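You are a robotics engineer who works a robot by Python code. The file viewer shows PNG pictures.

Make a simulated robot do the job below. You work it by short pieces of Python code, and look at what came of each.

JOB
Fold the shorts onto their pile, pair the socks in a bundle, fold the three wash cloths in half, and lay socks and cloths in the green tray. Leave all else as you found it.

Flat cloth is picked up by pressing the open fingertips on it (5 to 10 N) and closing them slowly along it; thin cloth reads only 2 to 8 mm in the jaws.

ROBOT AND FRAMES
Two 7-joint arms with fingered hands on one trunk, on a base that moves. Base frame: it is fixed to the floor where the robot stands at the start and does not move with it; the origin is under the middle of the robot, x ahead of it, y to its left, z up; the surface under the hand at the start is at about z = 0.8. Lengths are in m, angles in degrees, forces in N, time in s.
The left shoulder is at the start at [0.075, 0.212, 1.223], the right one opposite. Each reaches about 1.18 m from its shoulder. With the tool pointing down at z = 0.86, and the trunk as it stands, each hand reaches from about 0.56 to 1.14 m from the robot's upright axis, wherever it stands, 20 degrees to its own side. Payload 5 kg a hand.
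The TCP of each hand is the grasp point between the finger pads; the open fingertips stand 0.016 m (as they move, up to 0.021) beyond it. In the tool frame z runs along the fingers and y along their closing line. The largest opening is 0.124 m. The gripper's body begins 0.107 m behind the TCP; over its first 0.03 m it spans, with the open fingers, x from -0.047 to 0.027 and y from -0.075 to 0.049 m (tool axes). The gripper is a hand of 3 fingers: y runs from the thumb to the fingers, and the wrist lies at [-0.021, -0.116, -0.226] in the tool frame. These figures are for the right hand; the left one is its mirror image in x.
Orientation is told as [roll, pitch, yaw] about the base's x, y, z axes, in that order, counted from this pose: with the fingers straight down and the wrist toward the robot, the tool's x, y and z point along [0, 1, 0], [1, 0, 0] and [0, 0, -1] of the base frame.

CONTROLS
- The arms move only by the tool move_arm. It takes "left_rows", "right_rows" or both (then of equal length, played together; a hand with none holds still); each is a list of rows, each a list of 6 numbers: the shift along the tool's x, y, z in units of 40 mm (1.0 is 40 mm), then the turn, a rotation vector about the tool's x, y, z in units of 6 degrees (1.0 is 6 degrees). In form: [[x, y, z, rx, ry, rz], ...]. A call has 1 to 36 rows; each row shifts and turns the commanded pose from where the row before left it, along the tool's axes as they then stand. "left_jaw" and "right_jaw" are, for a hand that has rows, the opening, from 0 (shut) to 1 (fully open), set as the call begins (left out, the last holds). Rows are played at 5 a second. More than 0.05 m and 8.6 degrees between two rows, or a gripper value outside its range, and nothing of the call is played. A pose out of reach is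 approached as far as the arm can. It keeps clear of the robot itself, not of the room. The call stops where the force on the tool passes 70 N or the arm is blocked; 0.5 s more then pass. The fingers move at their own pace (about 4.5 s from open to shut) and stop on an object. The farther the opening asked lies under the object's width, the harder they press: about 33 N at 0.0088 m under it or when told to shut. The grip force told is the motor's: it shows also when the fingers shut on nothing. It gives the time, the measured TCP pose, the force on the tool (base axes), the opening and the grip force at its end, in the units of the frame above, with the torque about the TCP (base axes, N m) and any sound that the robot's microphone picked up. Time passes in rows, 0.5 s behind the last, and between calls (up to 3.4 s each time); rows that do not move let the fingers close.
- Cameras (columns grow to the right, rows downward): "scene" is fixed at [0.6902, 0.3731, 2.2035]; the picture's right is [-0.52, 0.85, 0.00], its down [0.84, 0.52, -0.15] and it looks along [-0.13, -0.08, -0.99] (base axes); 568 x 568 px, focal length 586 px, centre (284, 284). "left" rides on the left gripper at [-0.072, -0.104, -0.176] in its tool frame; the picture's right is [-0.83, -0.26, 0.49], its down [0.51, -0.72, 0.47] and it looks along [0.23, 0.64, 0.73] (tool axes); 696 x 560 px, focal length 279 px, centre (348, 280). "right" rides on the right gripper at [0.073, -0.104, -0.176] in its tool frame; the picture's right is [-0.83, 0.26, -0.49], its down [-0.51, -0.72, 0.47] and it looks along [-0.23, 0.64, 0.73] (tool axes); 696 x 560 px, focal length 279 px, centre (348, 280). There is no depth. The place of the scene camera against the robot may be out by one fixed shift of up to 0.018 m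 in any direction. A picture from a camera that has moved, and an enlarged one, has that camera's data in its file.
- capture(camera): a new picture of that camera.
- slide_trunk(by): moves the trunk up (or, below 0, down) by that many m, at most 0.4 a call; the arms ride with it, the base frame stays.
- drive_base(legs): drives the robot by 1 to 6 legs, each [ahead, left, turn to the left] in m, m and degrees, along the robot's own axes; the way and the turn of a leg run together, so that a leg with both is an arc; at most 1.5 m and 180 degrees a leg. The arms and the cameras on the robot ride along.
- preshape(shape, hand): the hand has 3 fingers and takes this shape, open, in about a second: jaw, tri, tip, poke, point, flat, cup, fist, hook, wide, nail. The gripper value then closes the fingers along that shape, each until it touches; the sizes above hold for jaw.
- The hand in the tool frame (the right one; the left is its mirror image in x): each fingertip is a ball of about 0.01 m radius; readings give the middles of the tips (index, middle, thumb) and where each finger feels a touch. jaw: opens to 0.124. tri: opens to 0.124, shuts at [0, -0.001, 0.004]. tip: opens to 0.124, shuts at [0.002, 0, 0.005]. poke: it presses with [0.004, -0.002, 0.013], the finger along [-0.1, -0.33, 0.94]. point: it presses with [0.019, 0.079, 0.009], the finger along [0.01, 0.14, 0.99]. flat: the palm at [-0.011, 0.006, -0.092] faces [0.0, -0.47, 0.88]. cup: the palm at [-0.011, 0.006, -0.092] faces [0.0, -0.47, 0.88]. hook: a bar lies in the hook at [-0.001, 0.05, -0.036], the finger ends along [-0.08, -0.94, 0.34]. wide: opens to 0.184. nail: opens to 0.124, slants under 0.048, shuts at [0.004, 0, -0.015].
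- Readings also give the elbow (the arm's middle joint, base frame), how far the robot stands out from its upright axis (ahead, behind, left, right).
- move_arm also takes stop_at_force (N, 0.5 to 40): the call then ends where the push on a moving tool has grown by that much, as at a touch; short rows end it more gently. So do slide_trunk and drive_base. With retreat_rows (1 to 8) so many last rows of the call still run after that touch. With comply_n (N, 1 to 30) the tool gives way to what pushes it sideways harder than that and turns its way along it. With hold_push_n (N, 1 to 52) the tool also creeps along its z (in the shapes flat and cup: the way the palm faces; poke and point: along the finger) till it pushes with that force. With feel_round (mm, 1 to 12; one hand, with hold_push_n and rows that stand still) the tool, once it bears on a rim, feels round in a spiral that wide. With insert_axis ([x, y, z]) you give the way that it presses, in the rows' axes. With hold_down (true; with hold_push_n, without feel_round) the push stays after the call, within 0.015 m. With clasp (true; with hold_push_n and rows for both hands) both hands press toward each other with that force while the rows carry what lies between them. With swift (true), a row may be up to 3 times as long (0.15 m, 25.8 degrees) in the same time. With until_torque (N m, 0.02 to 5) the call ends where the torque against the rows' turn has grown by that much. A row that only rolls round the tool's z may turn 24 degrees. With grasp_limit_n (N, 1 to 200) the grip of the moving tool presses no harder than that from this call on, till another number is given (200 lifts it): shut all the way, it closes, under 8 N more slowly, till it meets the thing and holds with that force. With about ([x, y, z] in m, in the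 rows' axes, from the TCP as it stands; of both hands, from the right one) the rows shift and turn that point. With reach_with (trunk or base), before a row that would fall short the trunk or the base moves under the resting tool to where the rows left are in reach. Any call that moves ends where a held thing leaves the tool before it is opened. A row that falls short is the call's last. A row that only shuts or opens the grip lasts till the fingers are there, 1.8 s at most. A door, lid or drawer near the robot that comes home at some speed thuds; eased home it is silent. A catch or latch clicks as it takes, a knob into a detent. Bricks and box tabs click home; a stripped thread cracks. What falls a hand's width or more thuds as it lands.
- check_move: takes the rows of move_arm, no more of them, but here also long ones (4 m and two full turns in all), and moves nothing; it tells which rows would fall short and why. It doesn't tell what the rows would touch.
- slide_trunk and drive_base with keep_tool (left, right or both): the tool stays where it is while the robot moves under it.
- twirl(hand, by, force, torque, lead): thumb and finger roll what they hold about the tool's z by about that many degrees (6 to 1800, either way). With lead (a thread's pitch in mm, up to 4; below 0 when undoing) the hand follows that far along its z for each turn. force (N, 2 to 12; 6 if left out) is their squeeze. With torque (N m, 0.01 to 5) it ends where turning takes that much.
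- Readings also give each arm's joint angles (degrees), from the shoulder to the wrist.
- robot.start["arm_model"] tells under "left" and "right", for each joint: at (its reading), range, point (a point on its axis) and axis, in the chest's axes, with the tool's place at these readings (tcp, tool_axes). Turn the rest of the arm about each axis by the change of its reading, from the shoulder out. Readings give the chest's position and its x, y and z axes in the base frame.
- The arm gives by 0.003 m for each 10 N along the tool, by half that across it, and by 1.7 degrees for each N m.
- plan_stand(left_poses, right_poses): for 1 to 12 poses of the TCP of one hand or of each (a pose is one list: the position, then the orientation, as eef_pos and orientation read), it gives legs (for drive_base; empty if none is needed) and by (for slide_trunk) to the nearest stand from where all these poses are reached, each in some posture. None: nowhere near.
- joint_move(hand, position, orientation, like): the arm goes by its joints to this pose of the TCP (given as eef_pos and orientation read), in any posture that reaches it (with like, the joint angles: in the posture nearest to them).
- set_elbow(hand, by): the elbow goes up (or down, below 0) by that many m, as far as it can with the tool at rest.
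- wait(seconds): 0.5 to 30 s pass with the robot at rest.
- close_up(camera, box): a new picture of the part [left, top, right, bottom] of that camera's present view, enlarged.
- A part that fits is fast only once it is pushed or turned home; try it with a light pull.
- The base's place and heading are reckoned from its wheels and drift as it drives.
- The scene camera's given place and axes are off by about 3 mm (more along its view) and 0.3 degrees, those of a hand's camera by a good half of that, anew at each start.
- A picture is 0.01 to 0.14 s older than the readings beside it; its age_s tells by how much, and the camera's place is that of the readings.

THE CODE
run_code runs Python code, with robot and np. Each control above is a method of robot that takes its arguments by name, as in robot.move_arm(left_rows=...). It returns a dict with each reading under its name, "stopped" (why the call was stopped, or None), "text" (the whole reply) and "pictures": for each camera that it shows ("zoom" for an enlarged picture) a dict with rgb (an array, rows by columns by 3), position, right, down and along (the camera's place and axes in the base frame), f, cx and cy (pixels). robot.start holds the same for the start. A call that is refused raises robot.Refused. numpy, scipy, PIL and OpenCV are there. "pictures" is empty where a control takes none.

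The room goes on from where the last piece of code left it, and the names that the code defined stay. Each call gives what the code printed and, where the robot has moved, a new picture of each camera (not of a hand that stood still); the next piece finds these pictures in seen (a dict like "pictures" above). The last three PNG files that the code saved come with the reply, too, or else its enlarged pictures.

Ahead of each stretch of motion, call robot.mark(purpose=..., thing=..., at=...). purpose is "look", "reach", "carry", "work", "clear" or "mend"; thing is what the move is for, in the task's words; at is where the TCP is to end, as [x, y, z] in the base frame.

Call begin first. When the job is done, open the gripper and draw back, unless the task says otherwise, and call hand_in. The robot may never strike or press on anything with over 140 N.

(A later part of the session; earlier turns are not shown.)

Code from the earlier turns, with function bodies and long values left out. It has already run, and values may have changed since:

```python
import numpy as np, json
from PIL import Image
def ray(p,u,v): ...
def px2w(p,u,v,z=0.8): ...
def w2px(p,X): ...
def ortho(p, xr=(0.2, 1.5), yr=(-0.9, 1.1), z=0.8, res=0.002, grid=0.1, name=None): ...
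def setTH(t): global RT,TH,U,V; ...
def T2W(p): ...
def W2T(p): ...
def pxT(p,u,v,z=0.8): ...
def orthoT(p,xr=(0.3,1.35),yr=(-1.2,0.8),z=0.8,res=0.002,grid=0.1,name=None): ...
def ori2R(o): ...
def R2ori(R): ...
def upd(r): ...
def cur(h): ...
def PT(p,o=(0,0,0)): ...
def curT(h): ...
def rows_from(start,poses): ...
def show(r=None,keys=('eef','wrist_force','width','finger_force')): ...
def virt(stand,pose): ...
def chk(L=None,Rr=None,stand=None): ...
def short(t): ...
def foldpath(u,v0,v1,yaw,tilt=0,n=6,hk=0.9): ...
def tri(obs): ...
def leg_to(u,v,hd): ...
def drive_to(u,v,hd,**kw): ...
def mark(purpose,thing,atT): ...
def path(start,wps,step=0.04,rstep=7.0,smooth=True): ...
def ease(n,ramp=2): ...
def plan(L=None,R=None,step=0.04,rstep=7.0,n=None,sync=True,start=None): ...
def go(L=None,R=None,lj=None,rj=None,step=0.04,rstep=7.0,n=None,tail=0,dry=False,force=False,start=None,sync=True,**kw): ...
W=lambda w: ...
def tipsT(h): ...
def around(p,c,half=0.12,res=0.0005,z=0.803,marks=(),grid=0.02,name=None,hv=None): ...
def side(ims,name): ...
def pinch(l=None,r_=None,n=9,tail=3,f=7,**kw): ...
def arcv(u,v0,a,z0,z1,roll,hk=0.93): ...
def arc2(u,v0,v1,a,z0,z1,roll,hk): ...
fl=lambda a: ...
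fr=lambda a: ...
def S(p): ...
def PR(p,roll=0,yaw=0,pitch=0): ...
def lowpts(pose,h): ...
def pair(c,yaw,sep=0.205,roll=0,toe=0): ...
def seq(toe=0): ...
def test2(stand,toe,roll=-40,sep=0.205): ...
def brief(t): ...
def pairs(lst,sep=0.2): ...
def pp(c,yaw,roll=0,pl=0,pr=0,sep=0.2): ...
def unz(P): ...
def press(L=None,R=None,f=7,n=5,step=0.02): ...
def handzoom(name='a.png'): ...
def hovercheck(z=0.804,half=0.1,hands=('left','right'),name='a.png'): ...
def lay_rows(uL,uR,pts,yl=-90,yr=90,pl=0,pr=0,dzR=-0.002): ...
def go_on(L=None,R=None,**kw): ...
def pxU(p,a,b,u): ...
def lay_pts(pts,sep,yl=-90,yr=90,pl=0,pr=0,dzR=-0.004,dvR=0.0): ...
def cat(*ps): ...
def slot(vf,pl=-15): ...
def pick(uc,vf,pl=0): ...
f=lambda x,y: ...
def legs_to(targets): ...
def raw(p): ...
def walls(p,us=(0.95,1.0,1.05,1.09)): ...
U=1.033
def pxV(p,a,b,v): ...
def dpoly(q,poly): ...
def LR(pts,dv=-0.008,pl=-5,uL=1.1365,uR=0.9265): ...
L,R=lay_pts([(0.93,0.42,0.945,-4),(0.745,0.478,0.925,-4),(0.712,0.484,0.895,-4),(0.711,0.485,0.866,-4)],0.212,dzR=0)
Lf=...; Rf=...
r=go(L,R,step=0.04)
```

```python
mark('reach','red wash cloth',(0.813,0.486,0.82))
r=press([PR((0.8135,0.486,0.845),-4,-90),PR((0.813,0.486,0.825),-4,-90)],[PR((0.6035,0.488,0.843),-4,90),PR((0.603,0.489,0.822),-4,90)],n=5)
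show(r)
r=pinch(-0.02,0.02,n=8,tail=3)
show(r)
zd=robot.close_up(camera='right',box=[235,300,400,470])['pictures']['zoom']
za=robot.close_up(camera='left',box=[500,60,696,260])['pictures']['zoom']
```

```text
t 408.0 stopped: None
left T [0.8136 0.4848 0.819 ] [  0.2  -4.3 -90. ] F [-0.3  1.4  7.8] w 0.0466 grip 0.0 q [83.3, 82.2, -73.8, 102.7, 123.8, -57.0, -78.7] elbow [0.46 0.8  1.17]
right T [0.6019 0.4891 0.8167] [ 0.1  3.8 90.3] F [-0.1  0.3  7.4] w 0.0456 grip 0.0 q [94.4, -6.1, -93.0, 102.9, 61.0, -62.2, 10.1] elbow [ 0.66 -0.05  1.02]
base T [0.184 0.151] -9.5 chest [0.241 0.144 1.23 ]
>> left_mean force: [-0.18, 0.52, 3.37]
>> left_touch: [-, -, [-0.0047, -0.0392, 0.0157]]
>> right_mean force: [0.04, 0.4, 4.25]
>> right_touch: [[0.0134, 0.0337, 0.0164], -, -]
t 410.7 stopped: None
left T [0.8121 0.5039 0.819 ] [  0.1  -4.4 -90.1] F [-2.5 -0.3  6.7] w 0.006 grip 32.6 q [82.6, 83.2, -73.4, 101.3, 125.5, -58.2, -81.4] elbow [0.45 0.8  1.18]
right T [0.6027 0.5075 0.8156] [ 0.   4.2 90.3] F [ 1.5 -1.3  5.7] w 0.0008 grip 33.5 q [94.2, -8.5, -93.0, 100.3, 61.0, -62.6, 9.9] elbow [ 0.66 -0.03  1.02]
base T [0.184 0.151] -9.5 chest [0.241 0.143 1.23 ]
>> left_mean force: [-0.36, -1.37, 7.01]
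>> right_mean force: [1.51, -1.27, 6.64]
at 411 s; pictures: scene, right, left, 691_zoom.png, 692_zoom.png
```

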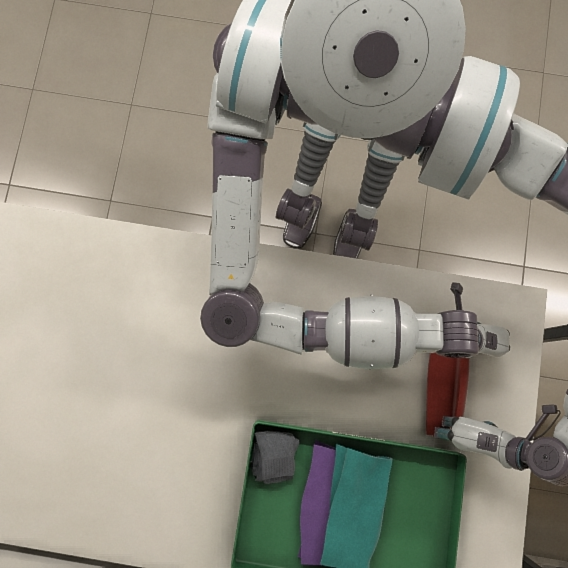

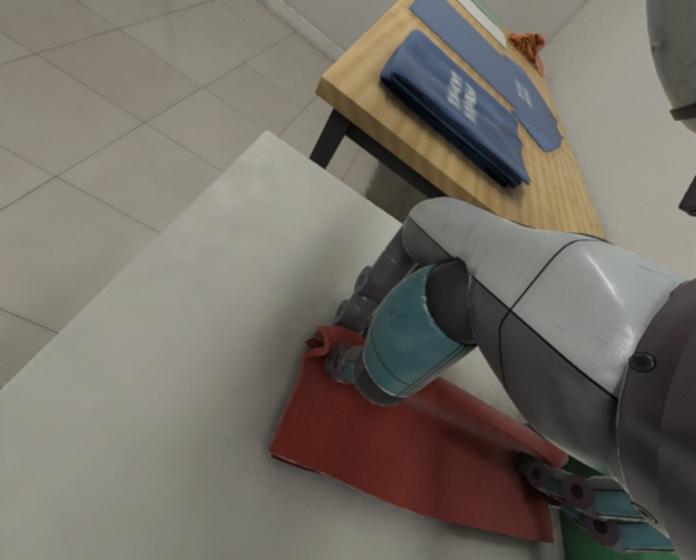

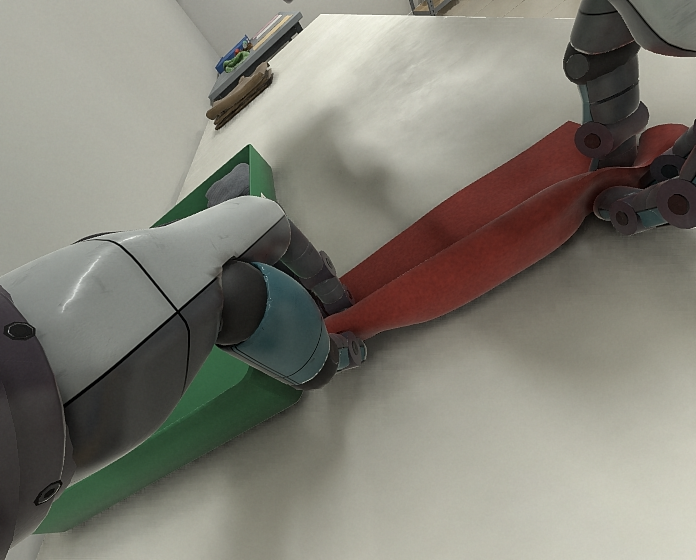

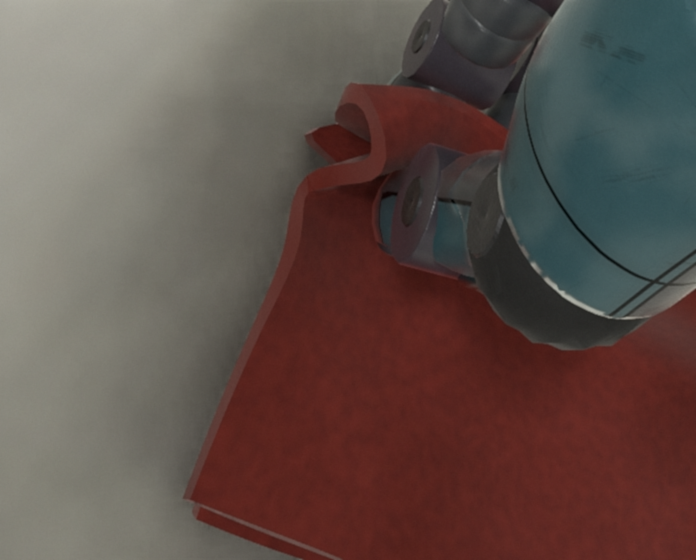

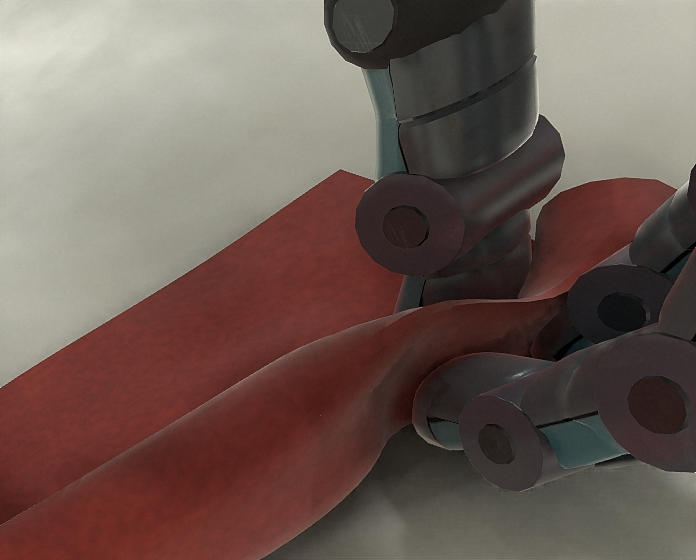

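```python
mark('carry','red wash cloth',(1.135,0.425,0.833))
L1,R1=lay_pts([(0.7075,0.497,0.86,-6),(0.7075,0.475,0.93,-11),(0.725,0.455,0.99,-15)],0.208,dzR=-0.003,dvR=0.003)
r=go(L1,R1,step=0.028)
show(r)
zb=robot.close_up(camera='right',box=[240,290,580,530])['pictures']['zoom']
za=robot.close_up(camera='left',box=[330,90,696,420])['pictures']['zoom']
```

```text
t 413.4 stopped: None
left T [0.83   0.4549 0.9865] [ -0.2 -14.7 -90.2] F [-2.6 -0.3 -0.2] w 0.005 grip 33.4 q [89.3, 84.0, -63.8, 103.9, 135.2, -66.8, -73.2] elbow [0.45 0.8  1.2 ]
right T [0.6212 0.4578 0.9846] [ 0.1 14.7 89.9] F [2.9 0.3 0.1] w 0.0 grip 33.0 q [116.1, -8.9, -86.9, 103.1, 83.4, -72.2, 13.4] elbow [ 0.7  -0.04  1.2 ]
base T [0.184 0.151] -9.5 chest [0.242 0.144 1.23 ]
at 413 s; pictures: scene, right, left, 696_zoom.png, 697_zoom.png
```

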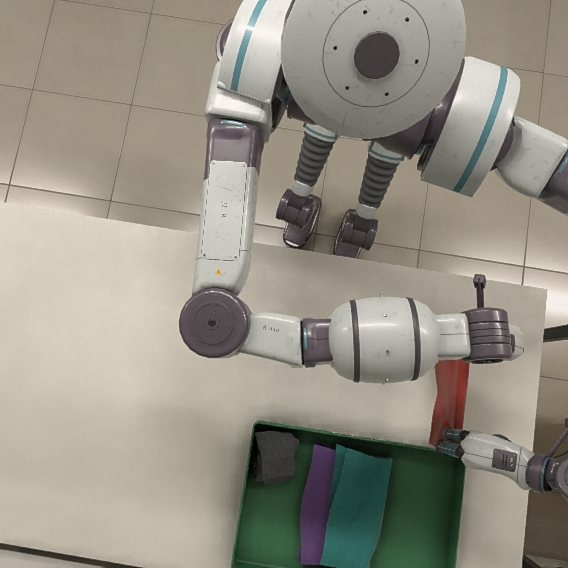

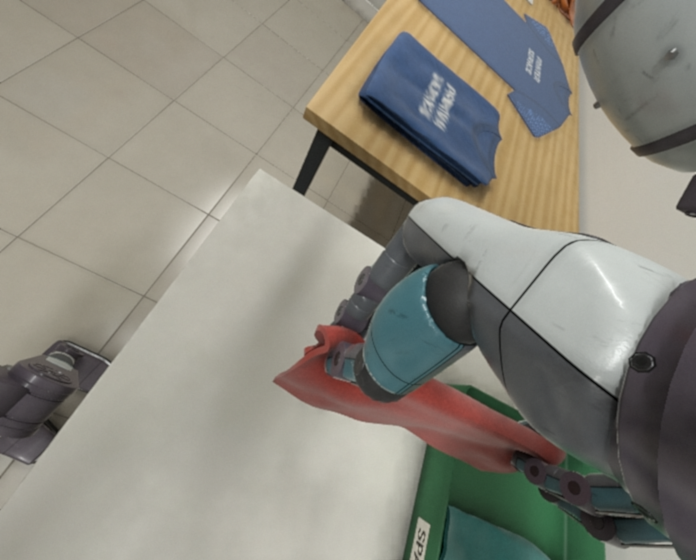

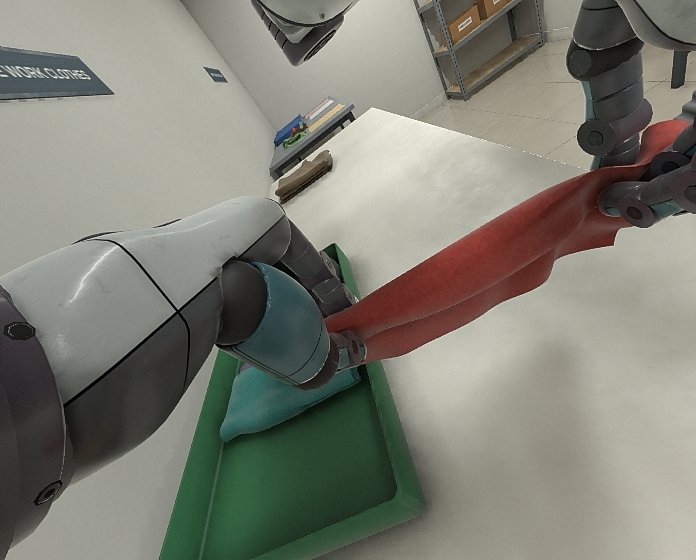

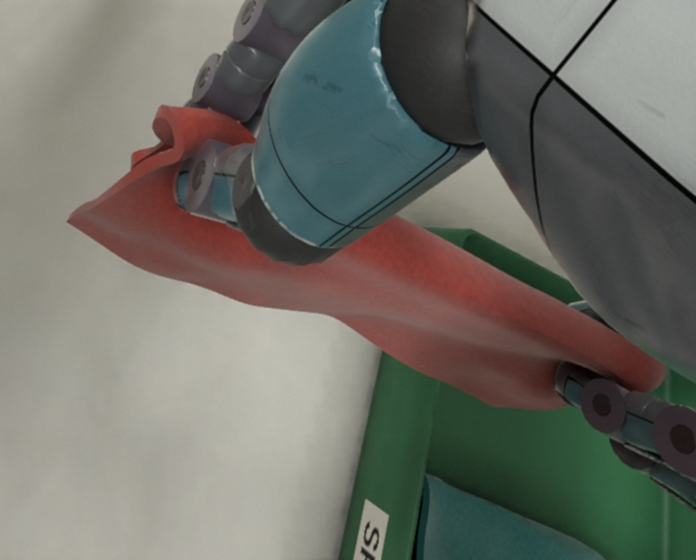

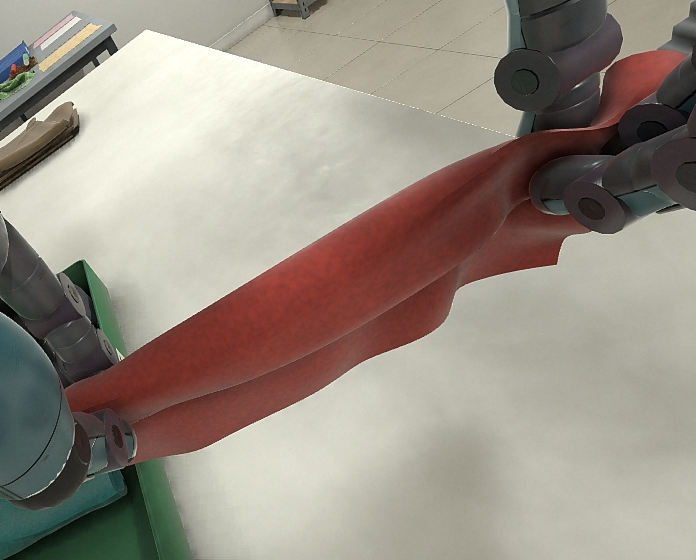

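```python
print(tri([(zb,68,222),(za,557,264)]))
U3=1.025
La,Ra=lay_pts([(0.86,0.39,1.0,-18)],0.2055,pl=-2,dzR=-0.003,dvR=0.002)
Lb,Rb=lay_pts([(0.995,0.335,0.995,-20),(U3,0.328,0.965,-20),(U3,0.335,0.927,-20),(U3,0.357,0.906,-20),(U3,0.386,0.886,-18),(U3,0.408,0.861,-14),(U3,0.422,0.833,-9)],0.2055,pl=-5,dzR=-0.003,dvR=0.002)
r=go(La+Lb,Ra+Rb,step=0.025)
show(r)
zb=robot.close_up(camera='right',box=[200,200,580,560])['pictures']['zoom']
```

```text
(array([0.60160719, 0.41218907, 0.88449171]), [array([-0. , -0.1]), array([-0.2, -0.1])])
t 419.1 stopped: None
left T [1.1283 0.4232 0.834 ] [  5.1  -9.1 -90. ] F [-0.8 -0.3  0.2] w 0.0048 grip 33.2 q [98.0, 43.1, -69.1, 42.6, 121.8, -76.3, -93.2] elbow [0.69 0.59 1.1 ]
right T [0.9227 0.424  0.8295] [-0.3  9.1 89.8] F [0.7 0.3 0.2] w 0.0 grip 33.3 q [103.5, -10.9, -86.6, 57.7, 89.3, -63.6, -34.6] elbow [ 0.69 -0.02  1.1 ]
base T [0.185 0.151] -9.5 chest [0.243 0.144 1.229]
at 419 s; pictures: scene, right, left, 701_zoom.png
```

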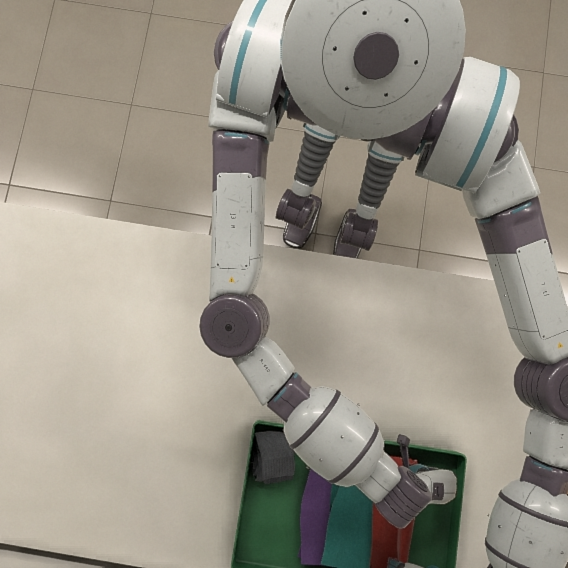

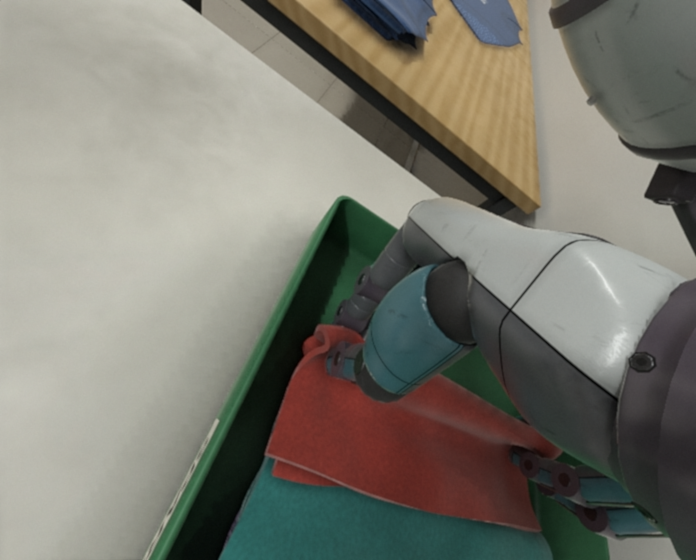

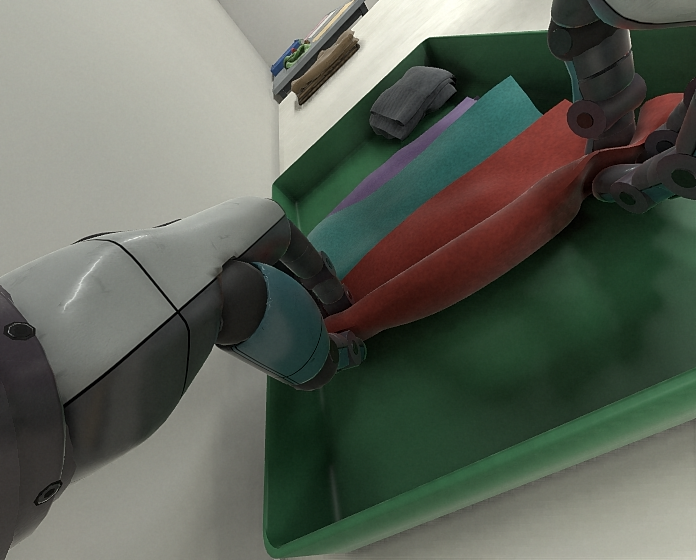

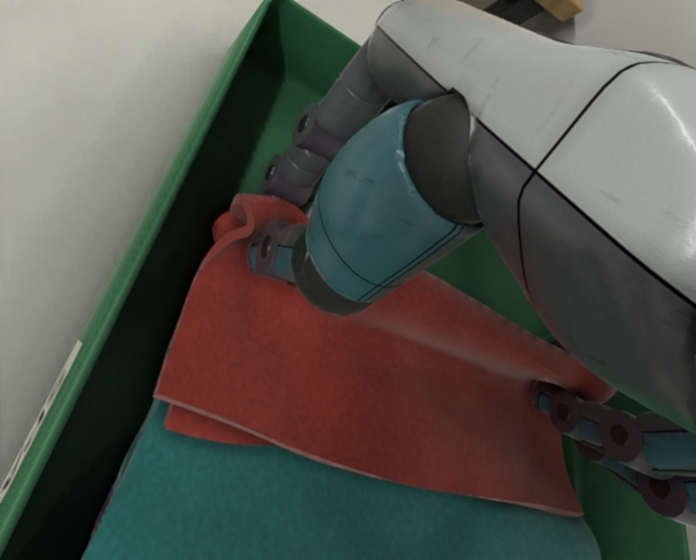

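```python
for px in [(330,531),(500,453),(690,370)]: print('rim inner',pxT(seen['left'],*px,0.86).round(3))
print('corner R',pxT(seen['right'],342,201,0.86).round(3), pxT(seen['right'],392,232,0.86).round(3))
print(walls(S(seen['scene']),us=(0.89,0.9,1.0,1.05)))
zc=robot.close_up(camera='scene',box=[370,428,510,568])['pictures']['zoom']
```

```text
rim inner [1.141 0.532 0.86 ]
rim inner [1.061 0.528 0.86 ]
rim inner [1.    0.525 0.86 ]
corner R [0.865 0.508 0.86 ] [0.913 0.511 0.86 ]
[(0.89, np.float64(0.506), np.float64(0.5155)), (0.9, np.float64(0.0395), np.float64(0.5155)), (1.0, np.float64(0.04), np.float64(0.516)), (1.05, np.float64(0.0405), np.float64(0.5165))]
at 419 s; pictures: 703_zoom.png
```

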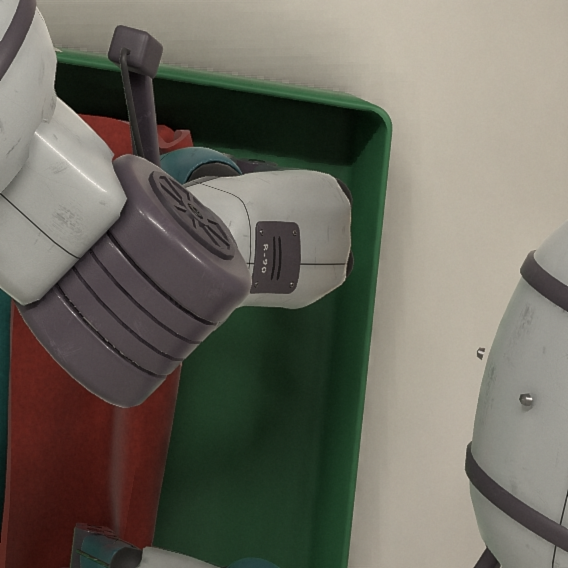

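```python
mark('clear','red wash cloth',(1.12,0.445,0.935))
L,R=LR([(0,0.4365,0.833,-7)],dv=0.001,uL=1.128,uR=0.9225)
r=go_on(L,R,lj=W(0.042),rj=W(0.042),n=7,tail=2)
show(r)
L,R=LR([(0,0.446,0.85,-5),(0,0.449,0.885,-3),(-0.012,0.447,0.935,-2)],dv=0.001,pl=-4,uL=1.128,uR=0.9225)
r=go_on(L,R,step=0.025)
show(r)
zb=robot.close_up(camera='right',box=[150,290,530,560])['pictures']['zoom']
```

```text
t 421.0 stopped: None
left T [1.1285 0.4366 0.833 ] [  5.2  -6.9 -90. ] F [0.1 0.4 0.1] w 0.0436 grip 0.1 q [98.4, 43.4, -69.6, 42.4, 120.1, -76.6, -93.1] elbow [0.69 0.59 1.1 ]
right T [0.9221 0.4376 0.8338] [ 0.2  6.8 90.1] F [0.2 0.  0. ] w 0.0428 grip 0.0 q [102.8, -11.6, -85.2, 56.7, 90.0, -62.8, -35.9] elbow [ 0.69 -0.01  1.1 ]
base T [0.185 0.151] -9.5 chest [0.243 0.144 1.229]
>> left_mean force: [-0.24, 0.13, 0.16]
>> right_mean force: [0.13, 0.24, 0.2]
t 422.9 stopped: None
left T [1.1162 0.4462 0.9358] [  3.9  -2.  -89.9] F [0.2 0.1 0.4] w 0.0436 grip 0.1 q [106.4, 48.1, -73.0, 51.9, 116.6, -80.3, -82.4] elbow [0.68 0.62 1.16]
right T [0.9105 0.4481 0.9343] [-0.3  2.  90.1] F [0.2 0.  0. ] w 0.0428 grip 0.1 q [109.5, -8.6, -83.9, 64.4, 95.7, -61.8, -31.1] elbow [ 0.7  -0.04  1.15]
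base T [0.185 0.151] -9.5 chest [0.242 0.144 1.23 ]
at 423 s; pictures: scene, right, left, 708_zoom.png
```

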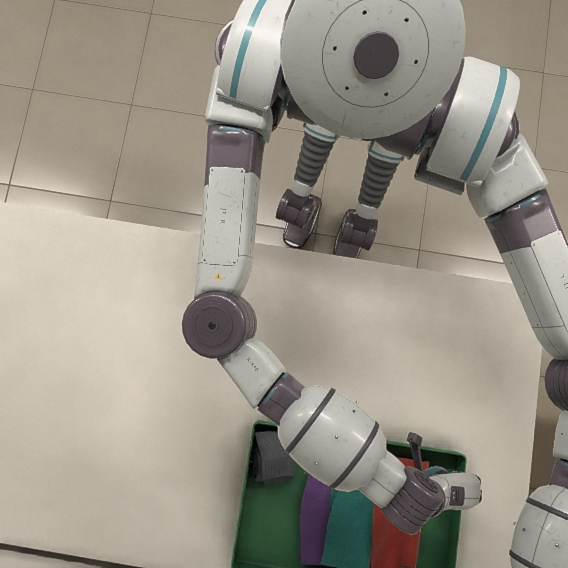

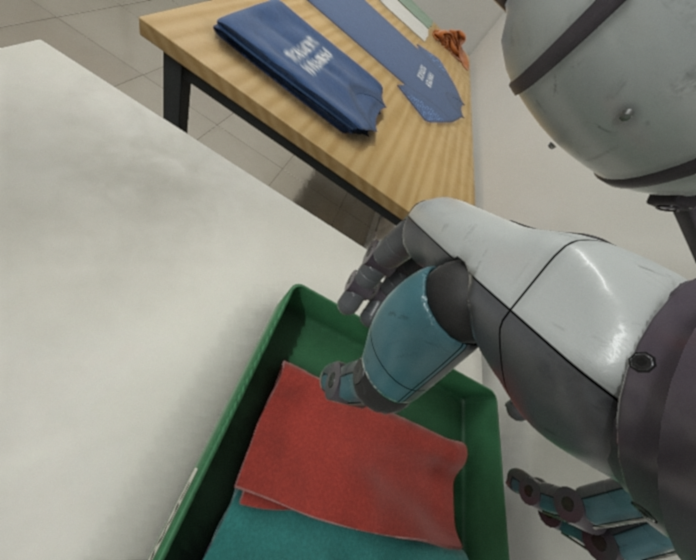

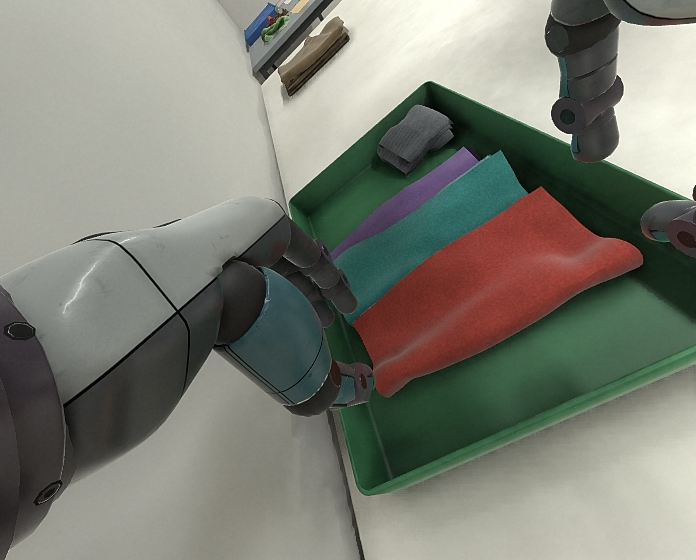

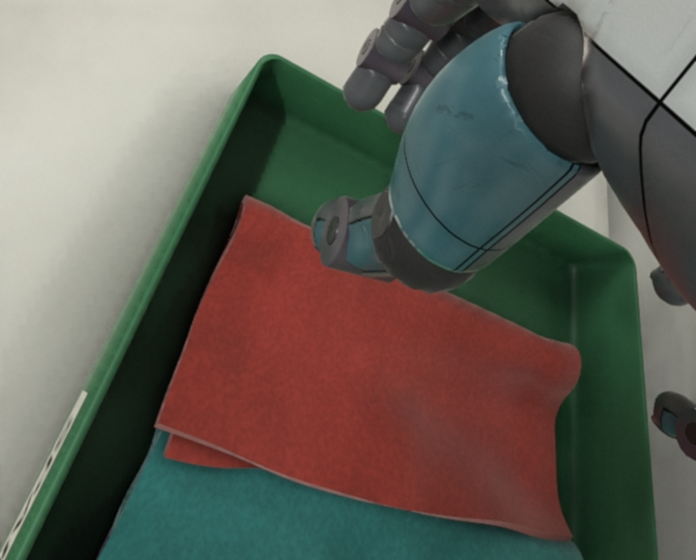

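```python
L=[PR((0.98,0.445,0.985),0,-82,-2),PR((0.70,0.42,1.02),0,-60)]
R=[PR((0.83,0.33,0.985),0,82),PR((0.64,0.0,1.02),0,60)]
go(L,R,step=0.035,dry=True)
mark('clear','green tray',(0.70,0.42,1.02))
r=go(L,R,lj=1,rj=1,step=0.035)
show(r)
```

```text
18 rows: every row is in reach
t 427.0 stopped: None
left T [0.6999 0.4204 1.0202] [  0.1   0.  -59.8] F [-0.  -0.3  0.2] w 0.1182 grip 0.1 q [105.1, 99.3, -73.9, 136.5, 103.0, -54.5, -16.1] elbow [0.33 0.83 1.24]
right T [ 0.6398 -0.      1.0225] [-0.2  0.2 59.8] F [0.  0.3 0.6] w 0.1148 grip 0.1 q [114.8, 62.0, -81.3, 140.8, 86.2, -58.5, 11.2] elbow [ 0.41 -0.51  1.21]
base T [0.184 0.151] -9.5 chest [0.242 0.144 1.23 ]
at 427 s; pictures: scene, right, left
```

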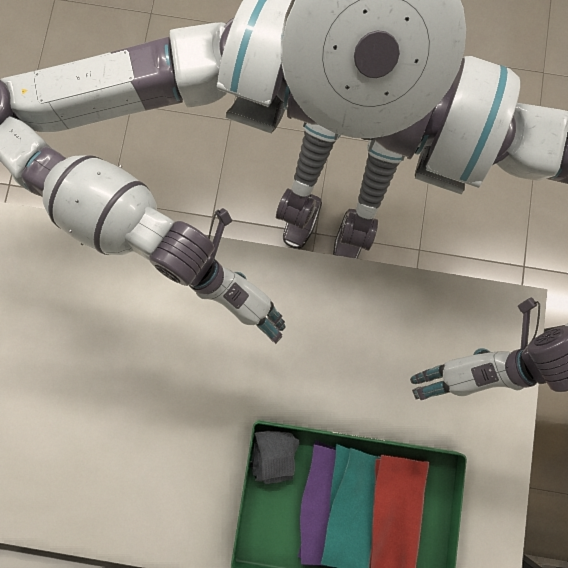

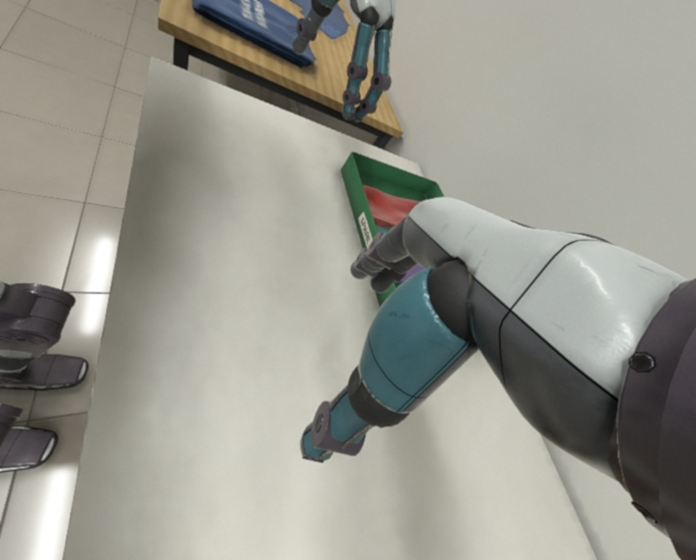

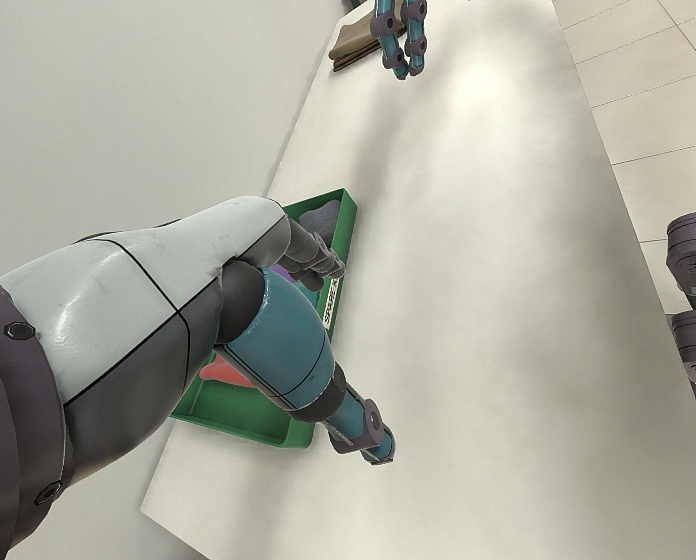

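```python
zp=robot.close_up(camera='scene',box=[222,308,482,568])['pictures']['zoom']
orthoT(S(zp),xr=(0.82,1.22),yr=(0.0,0.58),z=0.815,res=0.0006,grid=0.05,name='b.png')
print(walls(S(zp)))
p0=robot.start['pictures']['scene']
side([robot.close_up(camera='left',box=[305,0,425,96])['pictures']['zoom']['rgb'], np.array(Image.fromarray(p0['rgb']).resize((560,560)))],'a.png') if 'Image' in globals() else robot.close_up(camera='left',box=[305,0,425,96])
```

```text
[(0.95, np.float64(0.038), np.float64(0.5175)), (1.0, np.float64(0.0385), np.float64(0.518)), (1.05, np.float64(0.039), np.float64(0.5185)), (1.09, np.float64(0.0395), np.float64(0.519))]
at 430 s; pictures: b.png, a.png
```

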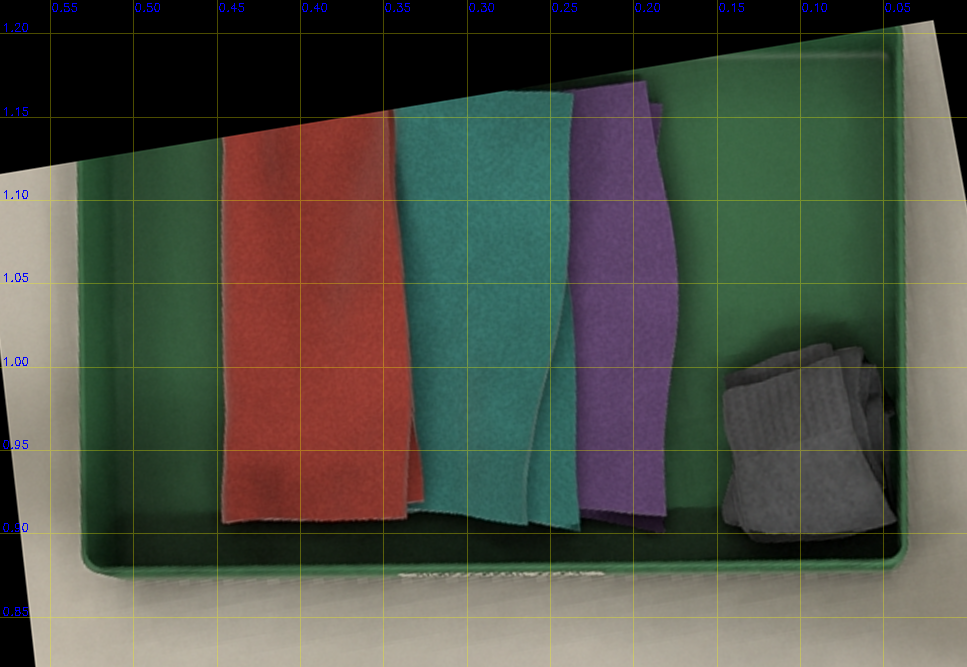

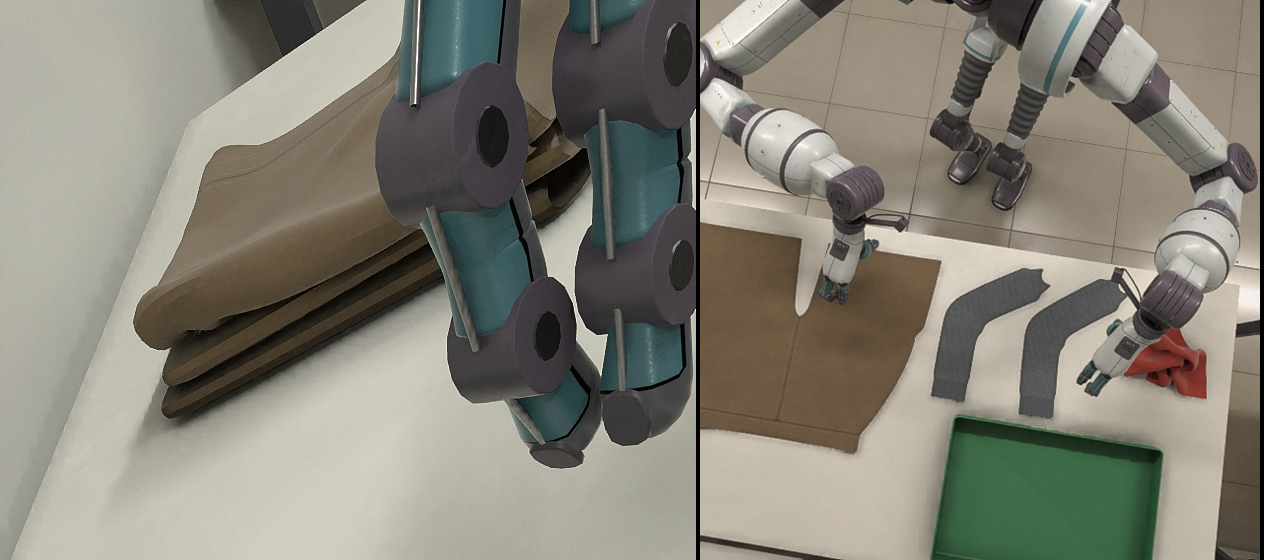

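Request:
hand_in()

```text
Handed in.
```

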